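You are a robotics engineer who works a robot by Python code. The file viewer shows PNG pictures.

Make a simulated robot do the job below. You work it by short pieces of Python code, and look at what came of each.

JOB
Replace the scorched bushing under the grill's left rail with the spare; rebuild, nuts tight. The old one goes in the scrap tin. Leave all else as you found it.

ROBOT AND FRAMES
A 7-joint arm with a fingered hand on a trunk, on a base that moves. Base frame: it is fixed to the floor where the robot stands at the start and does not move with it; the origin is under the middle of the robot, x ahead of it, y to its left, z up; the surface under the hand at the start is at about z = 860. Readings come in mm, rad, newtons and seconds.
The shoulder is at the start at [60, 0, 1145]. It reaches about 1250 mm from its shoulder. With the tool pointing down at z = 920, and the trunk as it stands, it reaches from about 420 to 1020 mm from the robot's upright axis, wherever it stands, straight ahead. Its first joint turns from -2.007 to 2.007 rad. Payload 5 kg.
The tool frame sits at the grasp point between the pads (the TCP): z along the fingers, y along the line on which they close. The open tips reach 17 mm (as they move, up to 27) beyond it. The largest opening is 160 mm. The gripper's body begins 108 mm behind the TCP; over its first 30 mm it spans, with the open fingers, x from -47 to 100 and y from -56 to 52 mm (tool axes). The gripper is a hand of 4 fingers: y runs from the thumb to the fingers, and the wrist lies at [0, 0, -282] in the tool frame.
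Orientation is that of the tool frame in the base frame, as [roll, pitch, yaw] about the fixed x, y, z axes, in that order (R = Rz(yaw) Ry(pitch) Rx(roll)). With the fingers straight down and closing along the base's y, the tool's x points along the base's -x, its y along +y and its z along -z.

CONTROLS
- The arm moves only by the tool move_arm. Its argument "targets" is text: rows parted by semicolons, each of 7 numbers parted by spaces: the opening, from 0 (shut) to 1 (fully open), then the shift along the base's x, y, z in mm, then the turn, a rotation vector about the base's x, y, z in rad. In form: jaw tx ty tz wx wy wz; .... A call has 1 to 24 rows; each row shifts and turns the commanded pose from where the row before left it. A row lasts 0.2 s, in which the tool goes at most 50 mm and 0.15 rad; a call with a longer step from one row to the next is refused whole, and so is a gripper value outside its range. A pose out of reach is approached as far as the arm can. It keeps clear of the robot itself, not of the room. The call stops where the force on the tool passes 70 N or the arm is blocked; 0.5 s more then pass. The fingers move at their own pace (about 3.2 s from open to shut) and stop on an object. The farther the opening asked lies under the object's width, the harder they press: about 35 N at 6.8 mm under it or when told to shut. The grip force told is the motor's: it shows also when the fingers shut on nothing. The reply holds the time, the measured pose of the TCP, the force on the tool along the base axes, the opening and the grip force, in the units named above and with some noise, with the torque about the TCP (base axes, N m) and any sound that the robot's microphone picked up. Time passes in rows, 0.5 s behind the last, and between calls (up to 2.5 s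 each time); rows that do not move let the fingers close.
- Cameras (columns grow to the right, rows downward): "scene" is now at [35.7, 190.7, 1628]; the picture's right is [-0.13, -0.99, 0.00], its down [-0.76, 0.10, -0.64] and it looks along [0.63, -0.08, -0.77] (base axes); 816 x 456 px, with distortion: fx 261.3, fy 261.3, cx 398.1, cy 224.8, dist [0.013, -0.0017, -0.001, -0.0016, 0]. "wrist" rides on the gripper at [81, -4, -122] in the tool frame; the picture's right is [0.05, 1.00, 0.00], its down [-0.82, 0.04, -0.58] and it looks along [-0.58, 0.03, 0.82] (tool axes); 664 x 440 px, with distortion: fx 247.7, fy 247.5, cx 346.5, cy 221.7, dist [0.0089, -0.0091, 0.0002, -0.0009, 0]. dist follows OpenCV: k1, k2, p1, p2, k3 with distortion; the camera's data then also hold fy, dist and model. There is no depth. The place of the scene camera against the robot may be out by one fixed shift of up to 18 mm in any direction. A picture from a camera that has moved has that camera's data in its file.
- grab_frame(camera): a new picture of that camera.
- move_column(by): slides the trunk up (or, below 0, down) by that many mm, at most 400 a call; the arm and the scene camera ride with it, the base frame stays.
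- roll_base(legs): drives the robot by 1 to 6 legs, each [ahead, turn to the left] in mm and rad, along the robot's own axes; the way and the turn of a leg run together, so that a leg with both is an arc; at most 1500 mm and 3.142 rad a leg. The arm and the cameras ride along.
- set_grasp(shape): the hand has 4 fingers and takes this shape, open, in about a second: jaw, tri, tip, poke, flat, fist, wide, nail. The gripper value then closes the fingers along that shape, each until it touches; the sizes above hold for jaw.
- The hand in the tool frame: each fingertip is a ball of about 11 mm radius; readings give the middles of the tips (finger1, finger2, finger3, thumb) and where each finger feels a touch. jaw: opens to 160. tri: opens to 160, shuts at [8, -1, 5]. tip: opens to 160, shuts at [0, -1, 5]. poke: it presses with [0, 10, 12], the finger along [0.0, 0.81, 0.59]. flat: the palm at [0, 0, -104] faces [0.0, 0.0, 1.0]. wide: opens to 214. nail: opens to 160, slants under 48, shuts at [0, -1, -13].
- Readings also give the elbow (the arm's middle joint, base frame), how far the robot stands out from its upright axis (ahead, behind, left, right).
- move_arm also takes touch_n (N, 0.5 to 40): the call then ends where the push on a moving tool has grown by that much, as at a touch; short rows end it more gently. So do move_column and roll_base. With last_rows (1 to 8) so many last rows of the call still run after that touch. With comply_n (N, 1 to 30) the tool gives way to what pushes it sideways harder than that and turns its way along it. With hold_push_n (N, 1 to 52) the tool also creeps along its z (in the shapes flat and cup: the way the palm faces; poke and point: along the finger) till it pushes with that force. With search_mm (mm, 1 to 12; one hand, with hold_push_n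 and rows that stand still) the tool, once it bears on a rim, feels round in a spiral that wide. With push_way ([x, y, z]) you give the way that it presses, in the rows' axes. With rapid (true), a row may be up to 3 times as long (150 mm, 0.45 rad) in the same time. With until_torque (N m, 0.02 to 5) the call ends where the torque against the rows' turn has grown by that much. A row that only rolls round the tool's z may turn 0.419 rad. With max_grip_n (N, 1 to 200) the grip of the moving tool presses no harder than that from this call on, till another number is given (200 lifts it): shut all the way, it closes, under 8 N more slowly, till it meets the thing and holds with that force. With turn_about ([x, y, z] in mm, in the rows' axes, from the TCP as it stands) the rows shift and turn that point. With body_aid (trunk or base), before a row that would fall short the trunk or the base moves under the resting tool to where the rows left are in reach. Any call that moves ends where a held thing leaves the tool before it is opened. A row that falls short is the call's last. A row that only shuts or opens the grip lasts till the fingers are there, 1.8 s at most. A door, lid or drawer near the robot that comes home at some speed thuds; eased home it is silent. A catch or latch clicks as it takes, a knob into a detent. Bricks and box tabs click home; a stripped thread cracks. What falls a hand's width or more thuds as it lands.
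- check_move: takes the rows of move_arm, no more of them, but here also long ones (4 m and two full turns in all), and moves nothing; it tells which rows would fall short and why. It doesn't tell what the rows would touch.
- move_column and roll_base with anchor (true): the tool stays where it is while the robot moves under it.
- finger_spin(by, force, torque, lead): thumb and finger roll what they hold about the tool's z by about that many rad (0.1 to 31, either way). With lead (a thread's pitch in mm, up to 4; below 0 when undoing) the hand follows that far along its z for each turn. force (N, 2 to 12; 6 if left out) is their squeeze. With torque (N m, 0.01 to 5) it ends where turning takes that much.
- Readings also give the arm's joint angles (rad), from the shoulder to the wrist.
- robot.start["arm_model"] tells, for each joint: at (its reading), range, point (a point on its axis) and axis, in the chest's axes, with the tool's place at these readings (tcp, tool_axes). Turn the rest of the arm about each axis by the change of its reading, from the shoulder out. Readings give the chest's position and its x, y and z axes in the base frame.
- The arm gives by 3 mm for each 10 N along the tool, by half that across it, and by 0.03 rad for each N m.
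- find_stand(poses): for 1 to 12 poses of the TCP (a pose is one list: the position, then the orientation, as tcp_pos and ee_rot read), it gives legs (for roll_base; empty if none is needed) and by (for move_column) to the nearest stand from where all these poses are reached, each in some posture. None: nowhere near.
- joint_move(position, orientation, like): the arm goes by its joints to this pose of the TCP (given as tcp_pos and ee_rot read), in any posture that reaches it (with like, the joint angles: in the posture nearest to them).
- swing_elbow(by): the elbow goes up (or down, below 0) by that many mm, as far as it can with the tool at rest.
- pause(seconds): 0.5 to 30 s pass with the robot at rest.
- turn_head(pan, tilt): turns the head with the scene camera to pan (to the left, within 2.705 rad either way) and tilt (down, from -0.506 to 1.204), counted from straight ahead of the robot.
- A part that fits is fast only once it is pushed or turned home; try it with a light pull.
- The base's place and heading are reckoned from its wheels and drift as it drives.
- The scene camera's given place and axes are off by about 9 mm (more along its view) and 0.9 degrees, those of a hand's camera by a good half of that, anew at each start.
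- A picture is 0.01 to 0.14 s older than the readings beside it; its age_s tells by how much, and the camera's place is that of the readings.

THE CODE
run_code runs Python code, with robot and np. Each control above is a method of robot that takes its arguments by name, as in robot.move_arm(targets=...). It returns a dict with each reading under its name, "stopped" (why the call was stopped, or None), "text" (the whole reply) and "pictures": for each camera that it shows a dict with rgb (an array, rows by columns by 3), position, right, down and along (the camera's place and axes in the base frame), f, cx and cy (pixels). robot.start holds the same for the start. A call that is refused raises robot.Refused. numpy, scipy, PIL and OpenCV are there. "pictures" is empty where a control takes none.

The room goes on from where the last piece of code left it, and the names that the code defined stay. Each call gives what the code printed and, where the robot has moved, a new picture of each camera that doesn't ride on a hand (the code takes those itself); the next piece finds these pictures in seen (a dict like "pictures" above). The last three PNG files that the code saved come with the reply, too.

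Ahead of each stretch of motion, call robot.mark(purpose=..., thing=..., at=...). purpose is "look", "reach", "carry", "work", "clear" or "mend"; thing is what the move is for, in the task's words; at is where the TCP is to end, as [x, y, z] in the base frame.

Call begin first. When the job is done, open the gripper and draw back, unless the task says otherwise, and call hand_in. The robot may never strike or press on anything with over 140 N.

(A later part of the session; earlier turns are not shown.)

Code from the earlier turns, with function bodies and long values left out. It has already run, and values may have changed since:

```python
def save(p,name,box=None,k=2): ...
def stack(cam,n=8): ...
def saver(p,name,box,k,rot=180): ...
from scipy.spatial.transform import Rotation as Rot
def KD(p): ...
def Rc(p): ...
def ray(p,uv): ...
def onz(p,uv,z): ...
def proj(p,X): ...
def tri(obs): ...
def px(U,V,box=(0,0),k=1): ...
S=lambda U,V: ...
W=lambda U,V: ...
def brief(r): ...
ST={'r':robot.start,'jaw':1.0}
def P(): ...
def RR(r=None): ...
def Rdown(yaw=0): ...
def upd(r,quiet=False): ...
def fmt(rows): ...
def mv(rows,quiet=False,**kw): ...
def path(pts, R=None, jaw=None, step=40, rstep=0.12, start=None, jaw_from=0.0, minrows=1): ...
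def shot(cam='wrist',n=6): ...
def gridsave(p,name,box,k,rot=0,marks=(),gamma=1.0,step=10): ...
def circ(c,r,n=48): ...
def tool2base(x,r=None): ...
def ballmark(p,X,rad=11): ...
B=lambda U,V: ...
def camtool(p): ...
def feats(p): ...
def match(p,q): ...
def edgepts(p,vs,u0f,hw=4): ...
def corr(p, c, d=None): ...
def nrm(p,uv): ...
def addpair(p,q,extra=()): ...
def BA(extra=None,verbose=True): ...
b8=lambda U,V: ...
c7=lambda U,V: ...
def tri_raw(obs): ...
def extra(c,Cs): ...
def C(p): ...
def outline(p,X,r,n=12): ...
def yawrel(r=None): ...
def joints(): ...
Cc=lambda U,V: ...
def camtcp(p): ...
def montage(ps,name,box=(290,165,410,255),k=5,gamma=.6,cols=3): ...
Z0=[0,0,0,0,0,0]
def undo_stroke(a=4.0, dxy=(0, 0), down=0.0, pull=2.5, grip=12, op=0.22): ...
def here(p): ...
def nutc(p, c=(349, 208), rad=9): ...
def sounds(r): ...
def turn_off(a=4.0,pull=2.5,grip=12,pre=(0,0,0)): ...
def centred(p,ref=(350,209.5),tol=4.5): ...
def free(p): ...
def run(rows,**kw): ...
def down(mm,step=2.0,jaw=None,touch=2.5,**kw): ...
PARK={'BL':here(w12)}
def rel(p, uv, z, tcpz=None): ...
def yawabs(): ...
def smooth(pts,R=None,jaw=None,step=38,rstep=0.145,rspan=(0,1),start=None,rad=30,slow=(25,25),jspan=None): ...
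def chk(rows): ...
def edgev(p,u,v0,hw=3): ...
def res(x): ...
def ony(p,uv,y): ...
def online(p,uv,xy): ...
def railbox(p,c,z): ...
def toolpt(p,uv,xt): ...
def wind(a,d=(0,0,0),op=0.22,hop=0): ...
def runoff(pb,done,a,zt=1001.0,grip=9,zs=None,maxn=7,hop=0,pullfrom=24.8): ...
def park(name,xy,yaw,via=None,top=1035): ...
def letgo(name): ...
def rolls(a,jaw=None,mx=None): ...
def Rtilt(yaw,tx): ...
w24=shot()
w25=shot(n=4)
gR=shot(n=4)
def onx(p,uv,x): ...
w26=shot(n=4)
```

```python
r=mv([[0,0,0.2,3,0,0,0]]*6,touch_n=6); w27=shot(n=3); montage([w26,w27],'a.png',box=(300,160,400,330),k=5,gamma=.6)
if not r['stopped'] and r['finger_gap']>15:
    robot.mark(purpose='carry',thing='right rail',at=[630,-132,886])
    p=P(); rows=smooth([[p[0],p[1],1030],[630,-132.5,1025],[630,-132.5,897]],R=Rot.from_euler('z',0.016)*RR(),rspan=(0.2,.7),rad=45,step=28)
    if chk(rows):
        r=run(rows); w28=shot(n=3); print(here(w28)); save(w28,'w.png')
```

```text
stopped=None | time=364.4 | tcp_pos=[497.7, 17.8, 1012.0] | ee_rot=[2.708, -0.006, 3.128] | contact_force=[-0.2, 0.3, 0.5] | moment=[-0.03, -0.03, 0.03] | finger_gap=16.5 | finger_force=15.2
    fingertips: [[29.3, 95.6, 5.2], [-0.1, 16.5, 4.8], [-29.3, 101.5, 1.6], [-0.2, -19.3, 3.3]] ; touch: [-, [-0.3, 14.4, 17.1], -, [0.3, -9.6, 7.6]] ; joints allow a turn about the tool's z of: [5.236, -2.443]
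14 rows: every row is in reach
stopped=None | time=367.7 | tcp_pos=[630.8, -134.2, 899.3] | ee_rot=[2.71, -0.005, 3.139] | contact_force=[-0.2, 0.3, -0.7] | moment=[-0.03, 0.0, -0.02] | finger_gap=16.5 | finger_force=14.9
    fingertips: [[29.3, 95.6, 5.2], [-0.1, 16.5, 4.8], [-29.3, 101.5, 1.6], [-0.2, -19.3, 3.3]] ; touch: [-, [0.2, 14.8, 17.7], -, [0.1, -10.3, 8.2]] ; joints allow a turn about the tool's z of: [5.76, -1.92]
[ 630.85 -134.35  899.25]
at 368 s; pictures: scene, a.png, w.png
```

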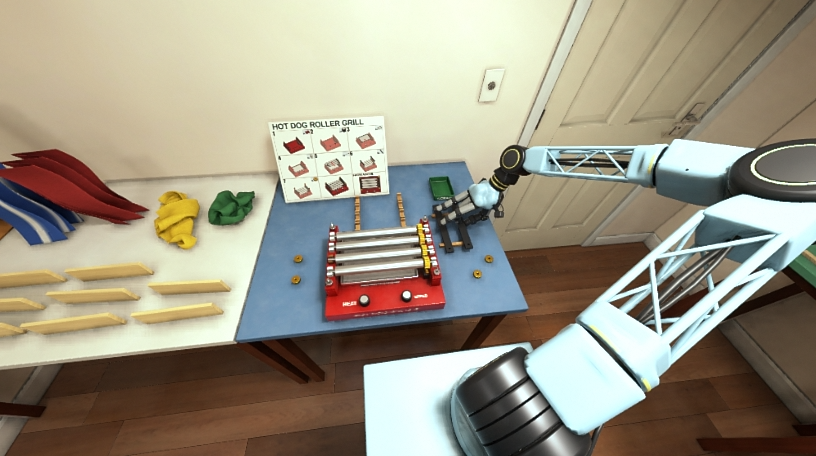

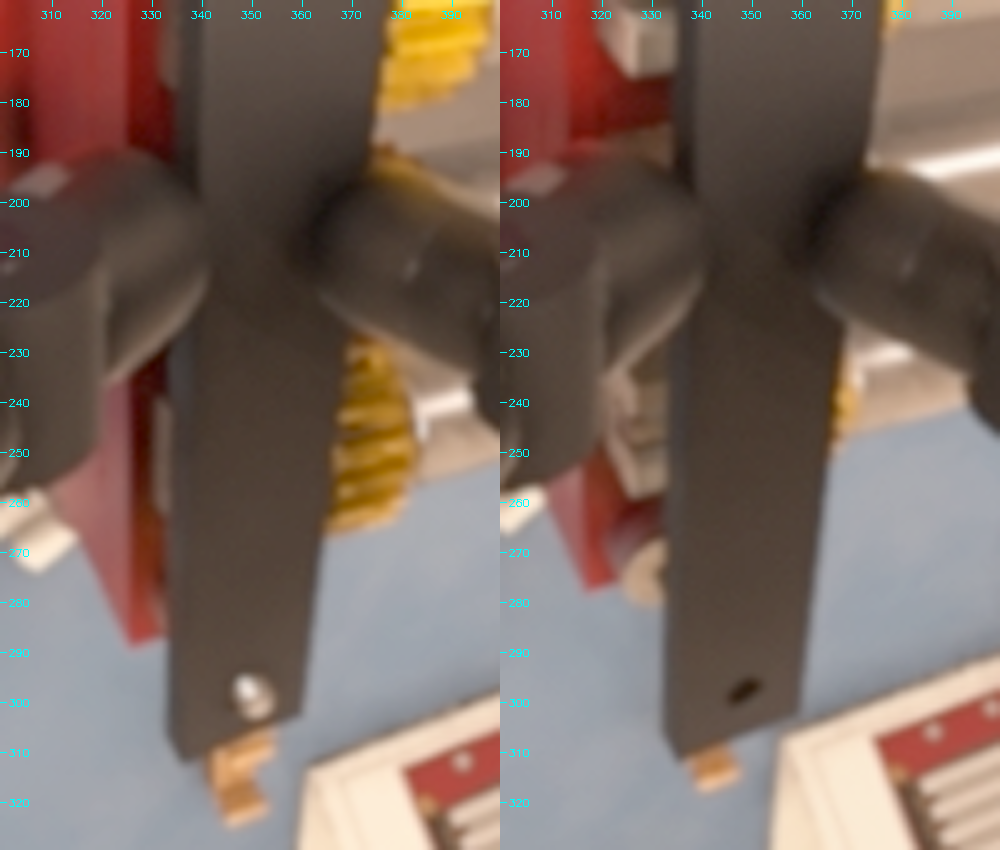

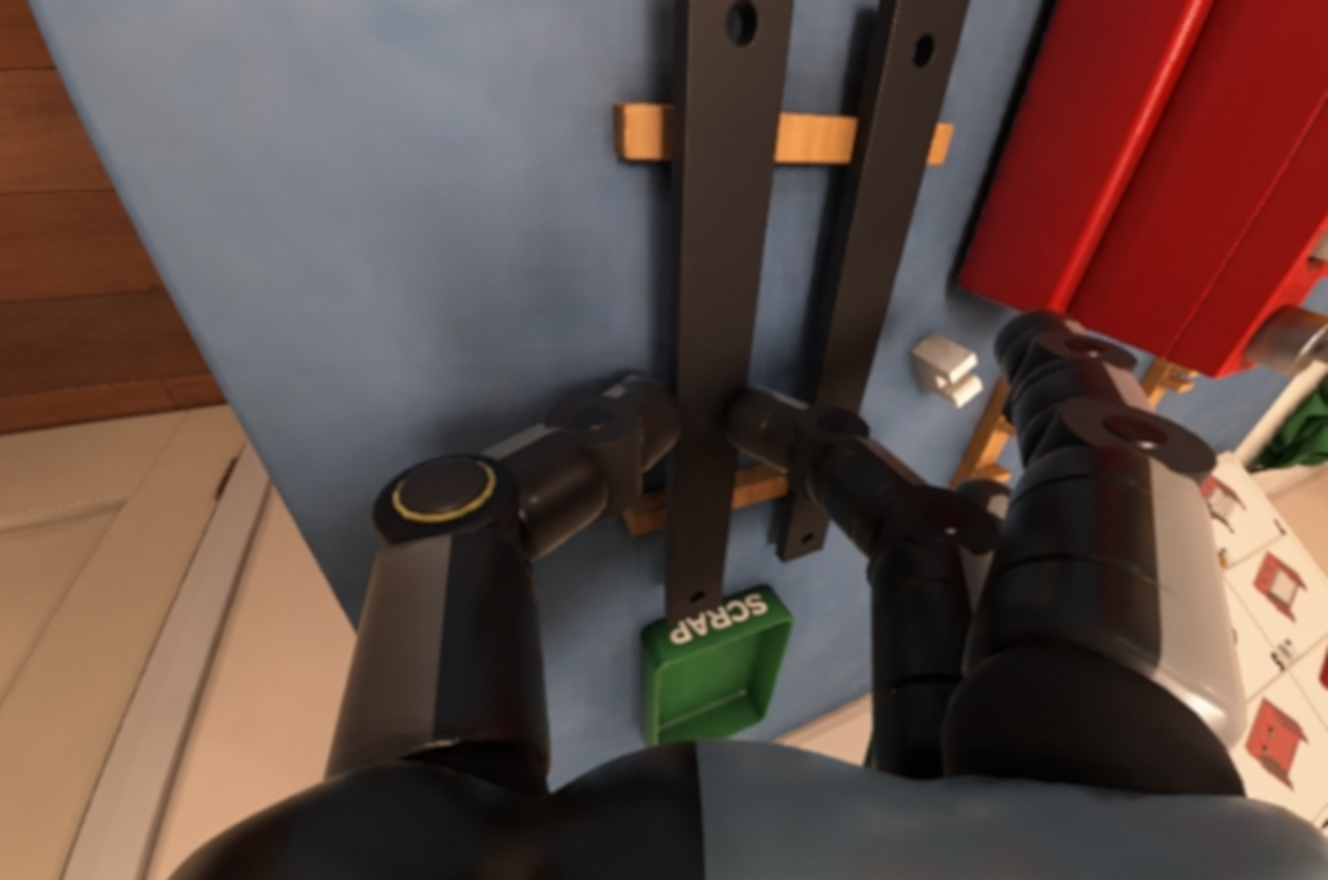

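```python
r=mv([[0,0,2,-5,0,0,0]]+[[0,0,0,-1.5,0,0,0]]*10,touch_n=2); w29=shot(n=3); print(here(w29))
if r['stopped']:
    PARK['railR']=here(w29)
    robot.mark(purpose='clear',thing='right rail',at=[630,-132,925])
    mv([[0.16,0,0,1,0,0,0],[0.2,0,0,2.5,0,0,0],[0.2,0,-1,10,0,0,0],[0.22,0,0,22,0,0,0]],quiet=True)
    w30=shot(n=4); print(here(w30)); save(w30,'w.png')
s3=shot('scene'); saver(s3,'a.png',(310,200,460,300),9,0)
```

```text
stopped=stopped in row 7: the force on the tool changed by as much as was asked; the commanded pose now lies on the row's line, as far along as the tool got | time=369.6 | tcp_pos=[629.7, -133.1, 887.8] | ee_rot=[2.71, -0.004, 3.139] | contact_force=[0.0, 0.1, 0.9] | moment=[-0.03, 0.02, -0.02] | finger_gap=16.5 | finger_force=14.9
    fingertips: [[29.3, 95.6, 5.2], [0.6, 15.8, 4.5], [-29.3, 101.5, 1.6], [0.5, -20.0, 4.8]] ; touch: [-, [0.3, 14.1, 16.2], -, [0.1, -11.3, 8.1]] ; joints allow a turn about the tool's z of: [5.76, -1.92]
[ 629.55 -132.9   887.5 ]
[ 630.35 -133.05  922.75]
at 371 s; pictures: scene, w.png, a.png
```

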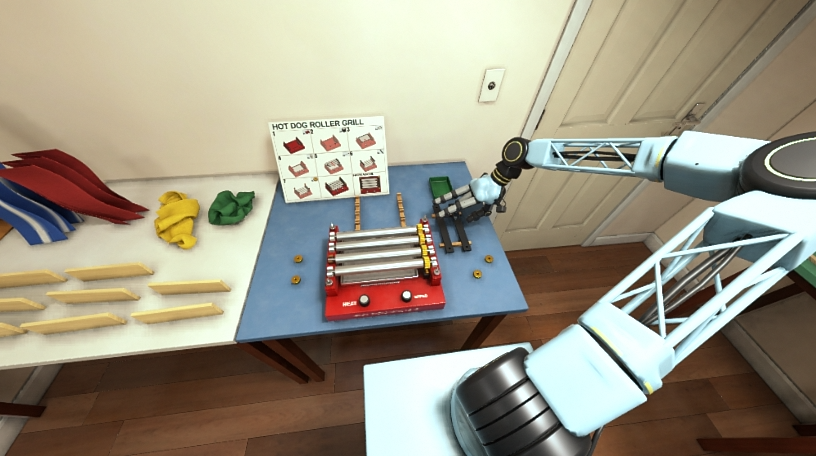

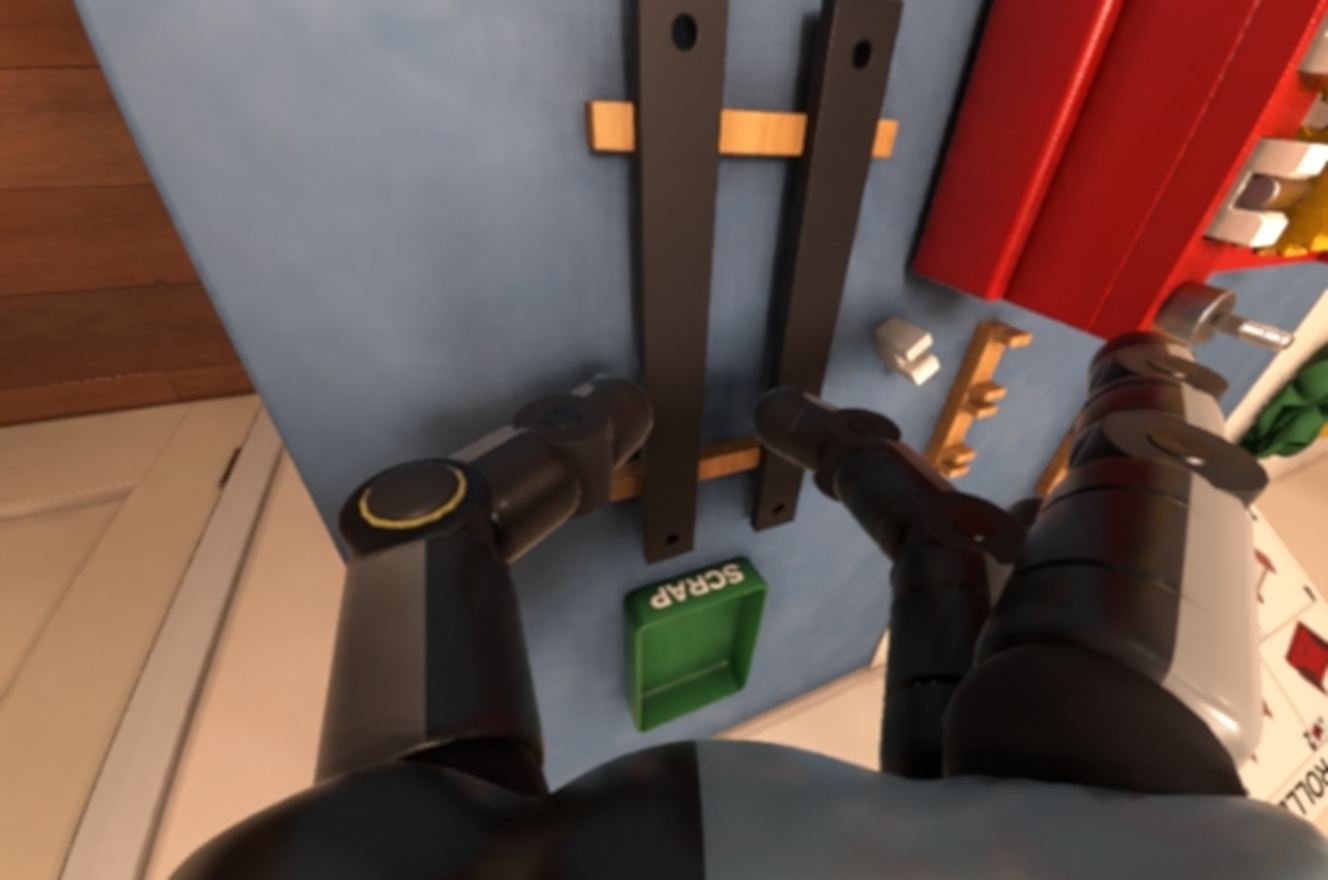

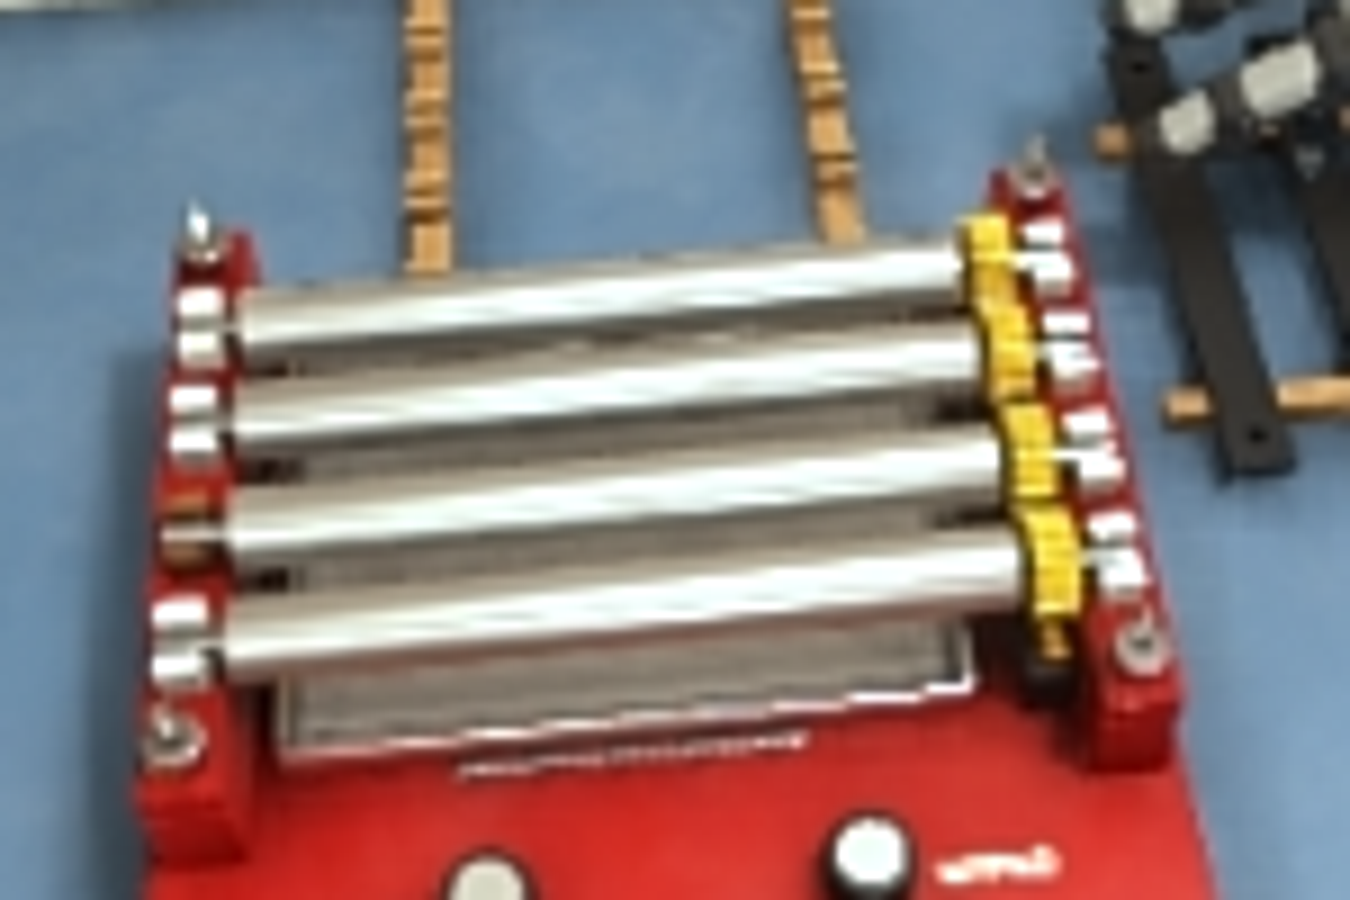

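```python
robot.mark(purpose='reach',thing='second roller',at=[480,169,1008])
Rr=Rdown(-np.pi/2-0.016)
rows=smooth([[628,-128,1035],[570,-10,1050]],R=Rtilt(-0.6,0.1),rspan=(0.3,1),rad=50,slow=(20,8))
if chk(rows): run(rows,quiet=True)
upd(robot.set_grasp(shape='jaw'),quiet=True); ST['jaw']=1.0
rows=smooth([[480,169,1050],[480,169,1008]],R=Rr,jaw=0.125,rspan=(0,.85),rad=35,step=20)
if chk(rows): run(rows)
joints(); w31=shot(); print(here(w31)); save(w31,'w.png')
```

```text
8 rows: every row is in reach
15 rows: every row is in reach
stopped=None | time=377.3 | tcp_pos=[483.1, 169.0, 1006.3] | ee_rot=[-3.138, -0.001, 1.555] | contact_force=[0.4, -0.3, -0.6] | moment=[0.01, -0.01, -0.01] | finger_gap=22.0 | finger_force=0.0
    fingertips: [[29.8, 20.8, 5.6], [-0.1, 19.7, 6.8], [-30.5, 19.5, 6.1], [0.6, -23.3, 3.8]] ; joints allow a turn about the tool's z of: [2.443, -4.538]
   joints [0.464, 0.319, 0.946, 2.286, -0.396, 0.707, 0.784] elbow [236.5, -48.6, 1613.0] yaw -1.587
[ 482.9  169.9 1006.4]
at 377 s; pictures: scene, w.png
```

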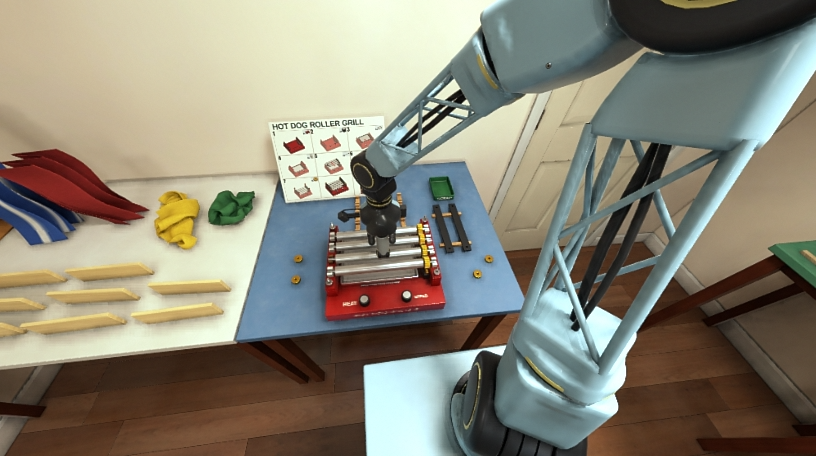

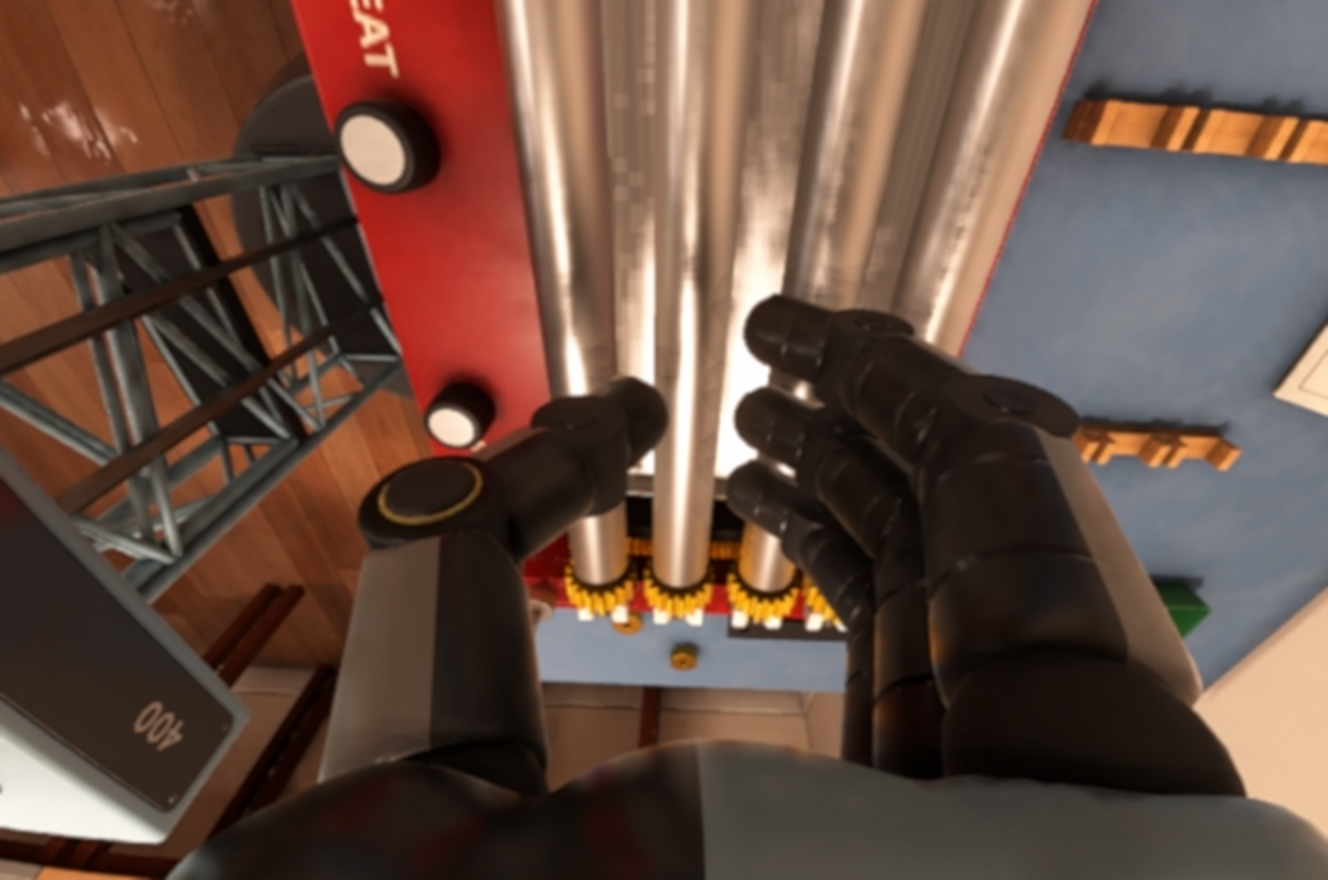

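```python
def edgeu(p,u0,v,hw=3):
    g=p['rgb'].astype(float); row=g[v-2:v+3,int(round(u0))-hw-1:int(round(u0))+hw+2].mean(0); d=np.linalg.norm(row[2:]-row[:-2],axis=1); i=int(np.argmax(d[1:-1]))+1
    return (int(round(u0))-hw+i+(d[i-1]-d[i+1])/(2*(d[i-1]-2*d[i]+d[i+1])),v)
def relz(p,uv,z): return rel(p,uv,z)
for v,a,b in [(160,327.5,366),(178,327.5,364.5),(255,327.5,356)]:
    e1,e2=edgeu(w31,a,v),edgeu(w31,b,v); A,Bq=rel(w31,e1,964),rel(w31,e2,964); print(np.round(e1,1),np.round(e2,1),((A+Bq)/2).round(1),np.linalg.norm(A-Bq).round(1))
gridsave(w31,'a.png',(270,130,430,330),6,gamma=.9)
```

```text
[326.7 160. ] [364.4 160. ] [ -3.6  17.6 -42.4] 26.9
[326.8 178. ] [362.5 178. ] [ -3.8   3.6 -42.4] 26.8
[325.7 255. ] [355.7 255. ] [ -5.3 -74.6 -42.4] 27.9
at 377 s; pictures: a.png
```

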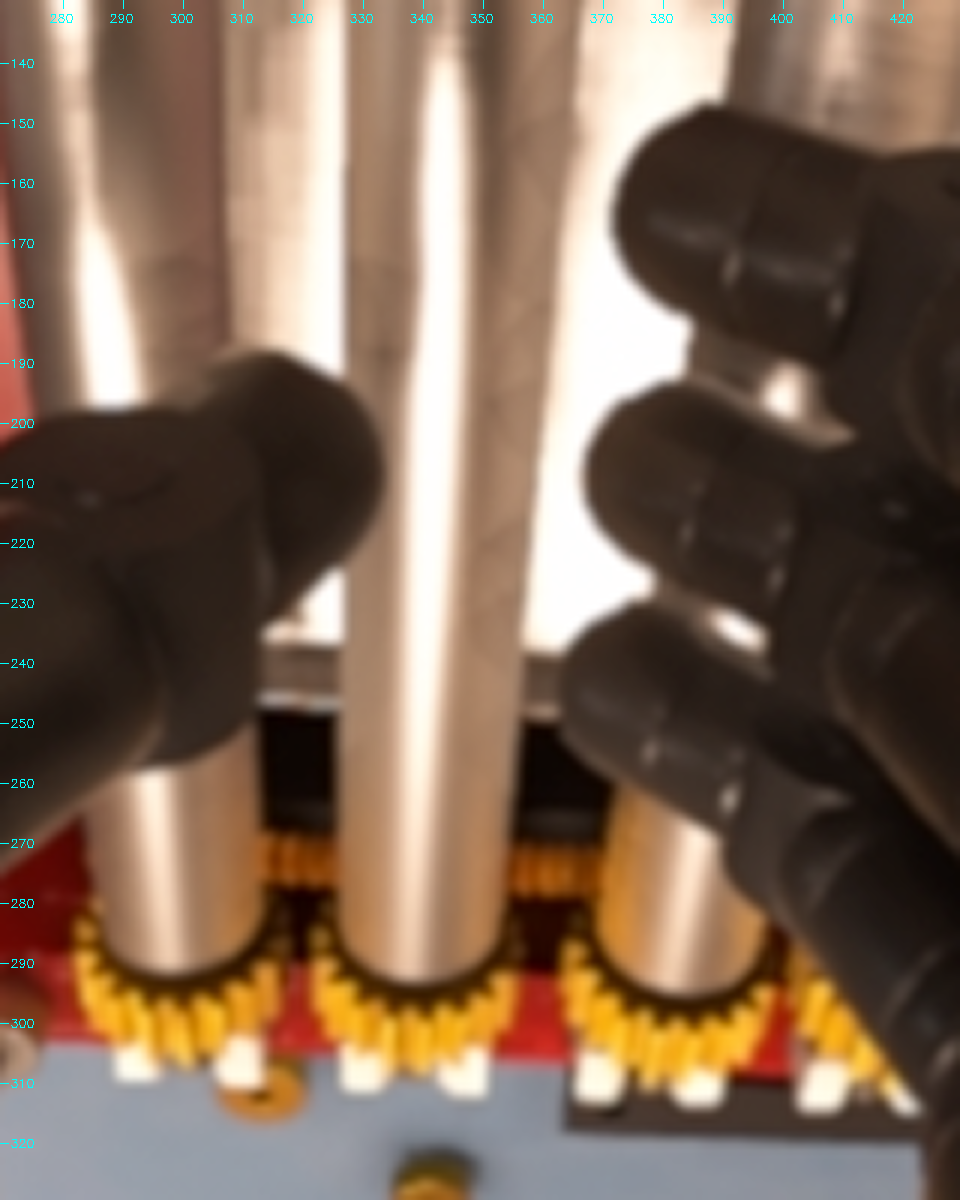

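```python
robot.mark(purpose='reach',thing='second roller',at=[480.6,169.5,981])
r=mv([[0.12,-2.3,0,-9,0,0,0],[0.12,0,0,-8,0,0,0]]+[[0.12,0,0,-2,0,0,0]]*8,touch_n=6)
w32=shot(n=3); print(here(w32)); gridsave(w32,'a.png',(280,130,430,290),7,gamma=.8)
```

```text
stopped=stopped in row 8: the force on the tool changed by as much as was asked; the commanded pose now lies on the row's line, as far along as the tool got | time=379.8 | tcp_pos=[479.6, 169.0, 983.8] | ee_rot=[-3.139, -0.003, 1.555] | contact_force=[-0.5, -0.5, 3.4] | moment=[-0.02, 0.02, 0.0] | finger_gap=18.3 | finger_force=0.0
    fingertips: [[29.7, 19.4, 7.2], [-0.1, 19.9, 7.0], [-30.5, 19.5, 6.1], [0.4, -21.9, 3.5]] ; touch: [[31.1, 31.2, 9.2], [0.4, 31.7, 8.8], [-30.5, 31.1, 8.8], [0.0, -26.0, 10.8]] ; joints allow a turn about the tool's z of: [2.618, -4.538]
[479.3  169.65 983.65]
at 380 s; pictures: scene, a.png
```

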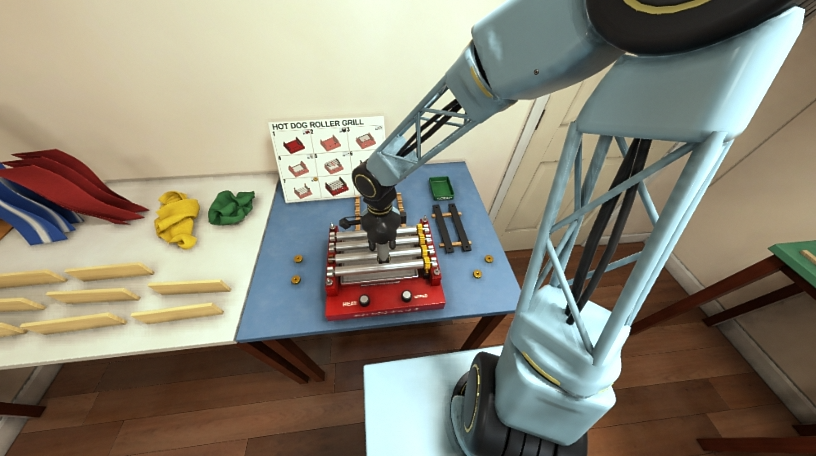

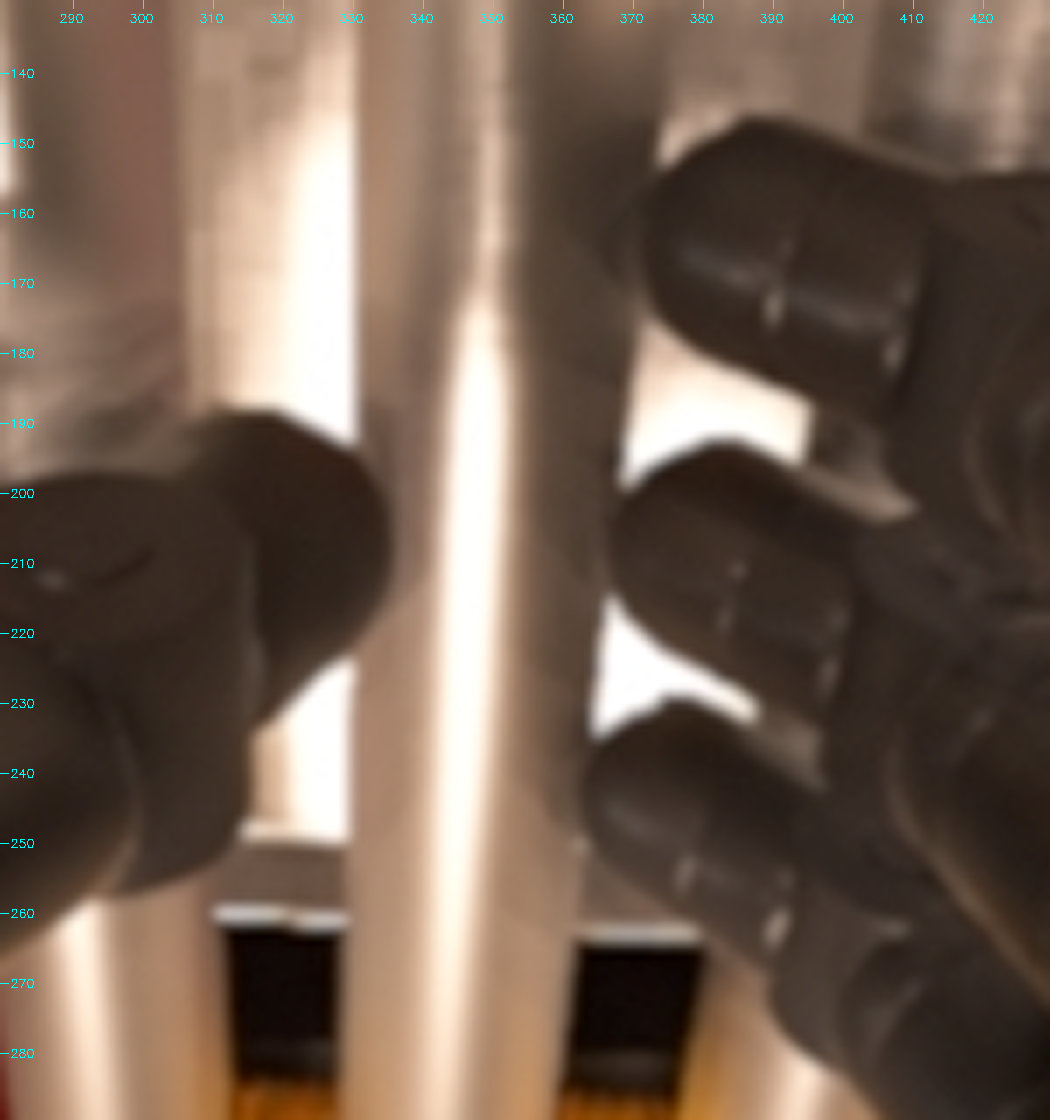

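```python
robot.mark(purpose='carry',thing='second roller',at=[479.6,169.5,990])
r=mv([[0.11,0,0,-1.5,0,0,0],[0.10,0,0,-1.5,0,0,0],[0,*Z0],[0,*Z0],[0,*Z0]],max_grip_n=25)
gRo=shot(n=4); print(here(gRo))
r=mv([[0,0,0,2,0,0,0]]*5+[[0,*Z0]]*4)
w33=shot(n=4); print(here(w33))
montage([w32,gRo,w33],'a.png',box=(305,140,405,330),k=5,gamma=.8)
```

```text
stopped=None | time=381.7 | tcp_pos=[479.4, 169.3, 982.2] | ee_rot=[-3.139, -0.001, 1.555] | contact_force=[-1.3, -1.1, 6.8] | moment=[-0.03, 0.0, 0.03] | finger_gap=16.9 | finger_force=5.0
    mean force: [-1.03, 0.22, 7.42] ; fingertips: [[30.0, 18.8, 6.4], [0.3, 18.6, 6.2], [-29.5, 18.9, 6.0], [0.8, -20.7, 4.1]] ; touch: [[30.3, 12.6, 10.3], [0.7, 14.5, 9.7], [-29.6, 12.8, 8.1], [-0.2, -11.9, 8.9]] ; joints allow a turn about the tool's z of: [2.618, -4.538]
[478.55 169.6  982.5 ]
stopped=None | time=384.5 | tcp_pos=[481.2, 168.8, 989.2] | ee_rot=[-3.139, -0.001, 1.555] | contact_force=[0.4, 0.5, 1.3] | moment=[-0.04, 0.01, 0.04] | finger_gap=10.2 | finger_force=5.1
    mean force: [0.01, 0.01, 0.53] ; fingertips: [[29.7, 15.4, 5.5], [-0.4, 14.7, 5.5], [-29.6, 14.7, 6.7], [-0.1, -14.0, 3.4]] ; touch: [-, -, [-30.4, 9.7, 15.2], [-0.2, -7.1, 12.3]] ; joints allow a turn about the tool's z of: [2.618, -4.538]
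[480.05 168.9  989.75]
at 385 s; pictures: scene, a.png
```

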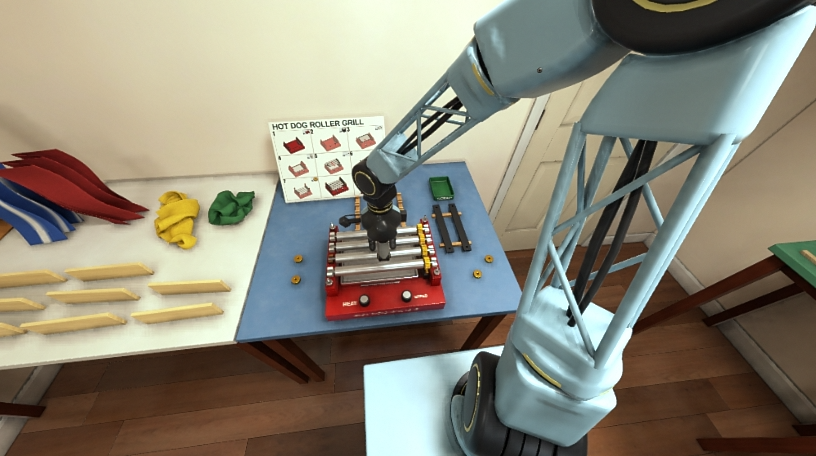

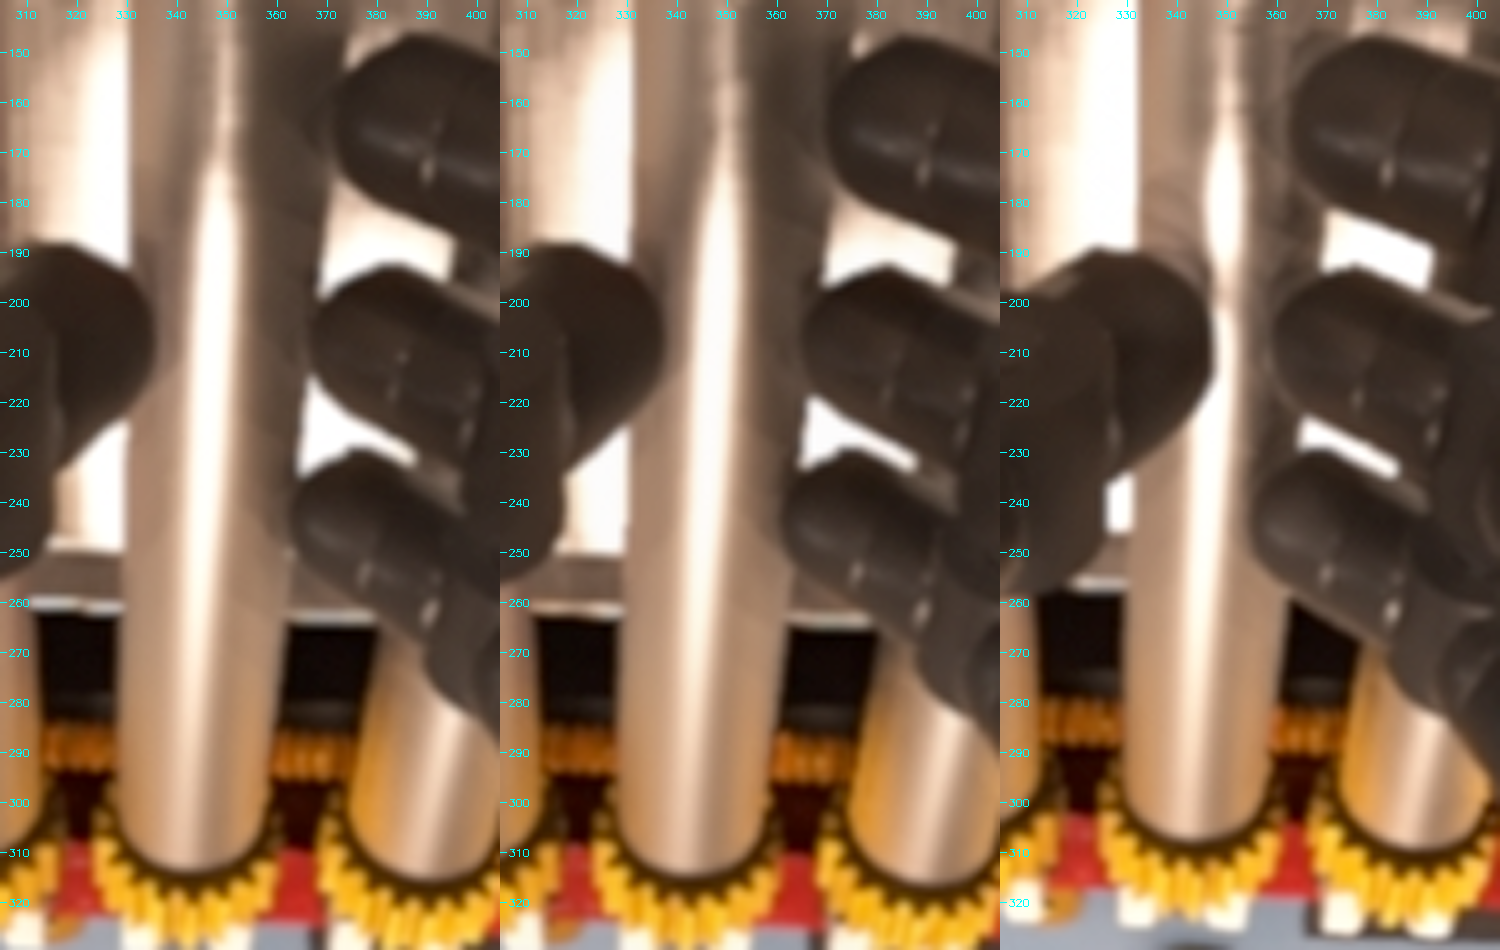

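```python
YG=-np.pi/2-0.016; TR=0.48
Rt=Rtilt(YG,TR)
def pose(p,R): return [float(x) for x in p]+[float(x) for x in R.as_euler('xyz')]
rows=[[0.2,0,0,25,0,0,0],[0.2,-45,0,0,*(Rt*RR().inv()).as_rotvec()],[0.2,0,0,-45,0,0,0]]
print(robot.check_move(targets=fmt(rows))['text'])
print(robot.find_stand(poses=[pose([436,169,969],Rt),pose([436,169,1010],Rt),pose([477,169,969],Rt),pose([710,167,887],Rdown(YG))])['text'])
```

```text
would fall short: row 2, 3 (row 2: joint 4 at its end (1 is at the shoulder); short by 12.0 mm and 0.122 rad; the last pose is in reach with the trunk moved by -150.0 mm; with body_aid the robot looks for a place from which the rows are in reach)
fingertips at the last pose, as now bent (base frame): [[451.0, 199.0, 972.0], [450.0, 169.0, 972.0], [449.0, 139.0, 970.0], [423.0, 169.0, 960.0]]
legs: [[-75.0, 0.0]]
by: 0.0
at 385 s; pictures: scene
```

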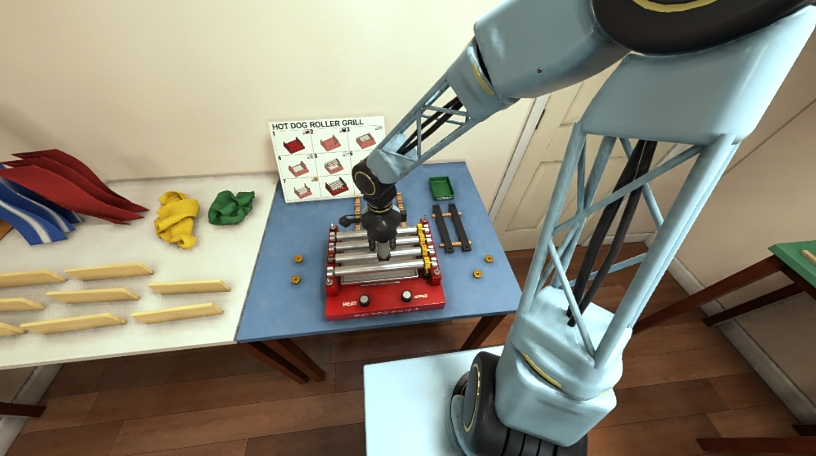

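```python
robot.mark(purpose='mend',thing='front roller',at=[480,169,1020])
mv([[0.16,0,0,6,0,0,0],[0.2,0,0,24,0,0,0]],quiet=True)
robot.mark(purpose='reach',thing='front roller',at=[436,169,1000])
r=upd(robot.roll_base(legs=[[-120,0]])); print(r['robot x, y, heading'])
rows=smooth([[425,169,1020],[436,169,1000]],R=Rt,jaw=0.2,rspan=(0,.9),rad=15,step=25)
if chk(rows): run(rows)
joints(); w34=shot(); print(here(w34)); save(w34,'w.png')
```

```text
stopped=None | time=386.9 | tcp_pos=[360.6, 174.0, 1018.9] | ee_rot=[-3.138, -0.002, 1.561] | contact_force=[-0.8, -0.3, -1.1] | moment=[-0.01, 0.02, -0.01] | finger_gap=31.0 | finger_force=0.2
    fingertips: [[30.2, 26.0, 6.2], [-0.1, 26.1, 6.7], [-29.8, 26.2, 6.3], [-0.2, -28.7, 4.4]]
[-117.3, 1.5, 0.012]
7 rows: every row is in reach
stopped=None | time=388.7 | tcp_pos=[437.4, 167.2, 999.0] | ee_rot=[2.658, 0.0, 1.556] | contact_force=[-0.3, 0.6, -0.4] | moment=[0.01, 0.03, 0.01] | finger_gap=31.1 | finger_force=0.1
    fingertips: [[30.2, 26.0, 6.2], [-0.1, 26.1, 6.7], [-29.8, 26.2, 6.3], [-0.2, -28.7, 4.4]] ; joints allow a turn about the tool's z of: [1.222, -4.712]
   joints [0.044, 0.216, 0.506, 2.438, -1.368, 0.316, 1.74] elbow [85.3, 17.3, 1628.4] yaw -1.586
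[436.45 167.65 998.25]
at 389 s; pictures: scene, w.png
```

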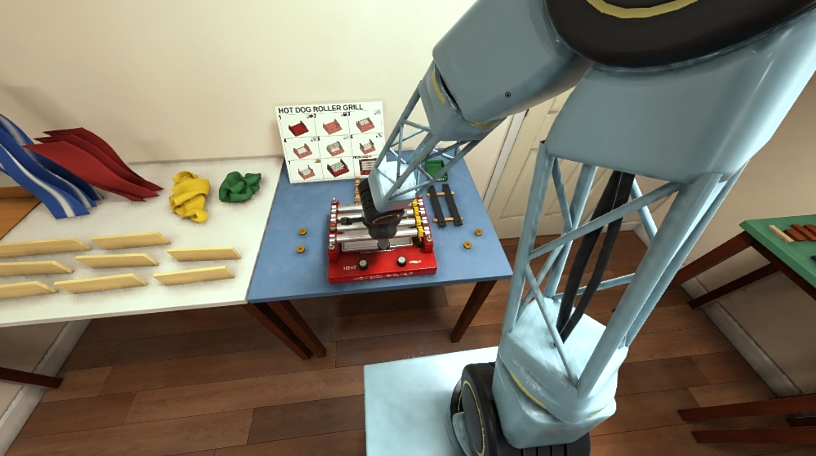

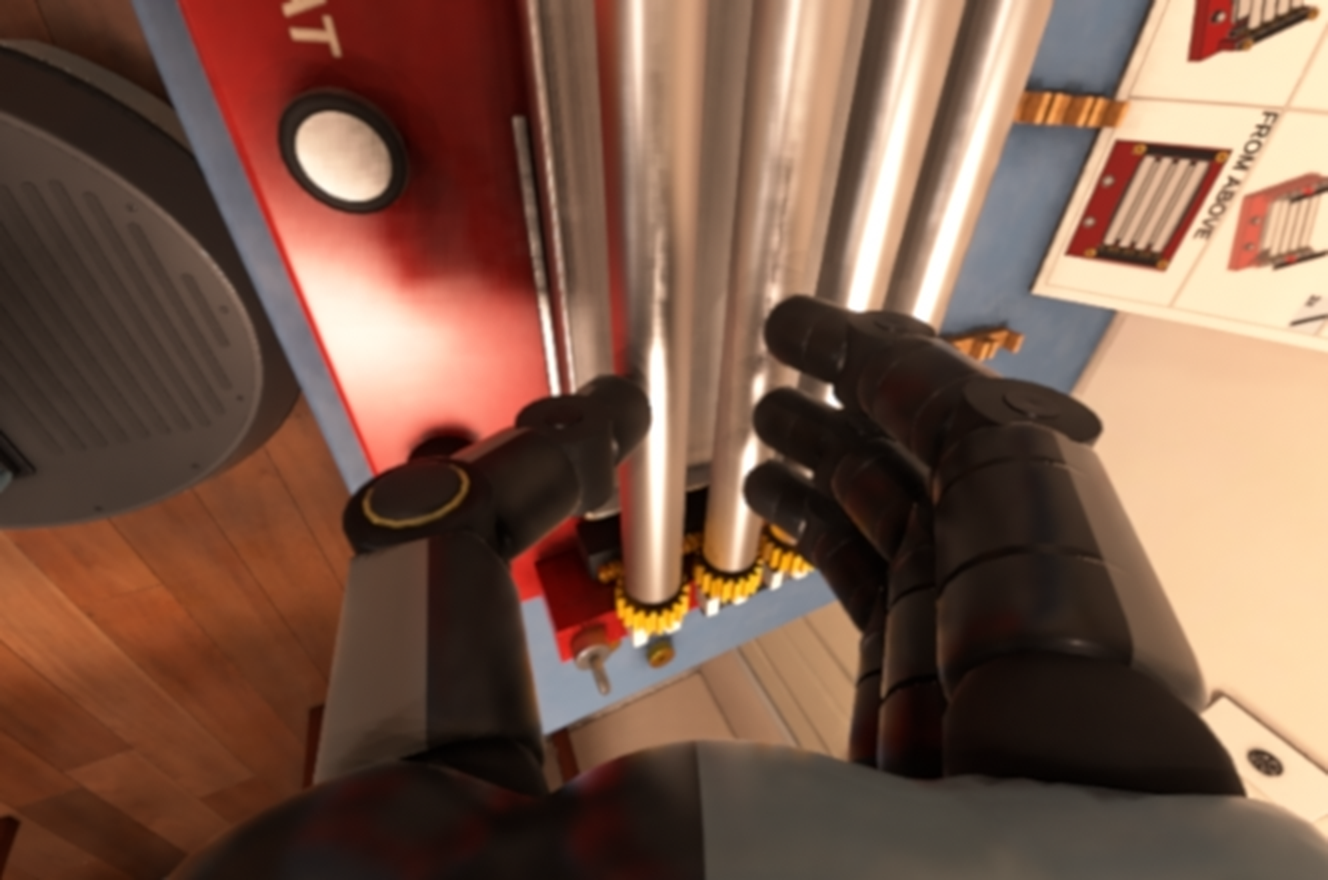

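```python
gridsave(w34,'a.png',(280,200,420,355),8,gamma=.7); gridsave(w34,'b.png',(280,0,540,160),5,gamma=1.0)
```

```text
at 389 s; pictures: a.png, b.png
```

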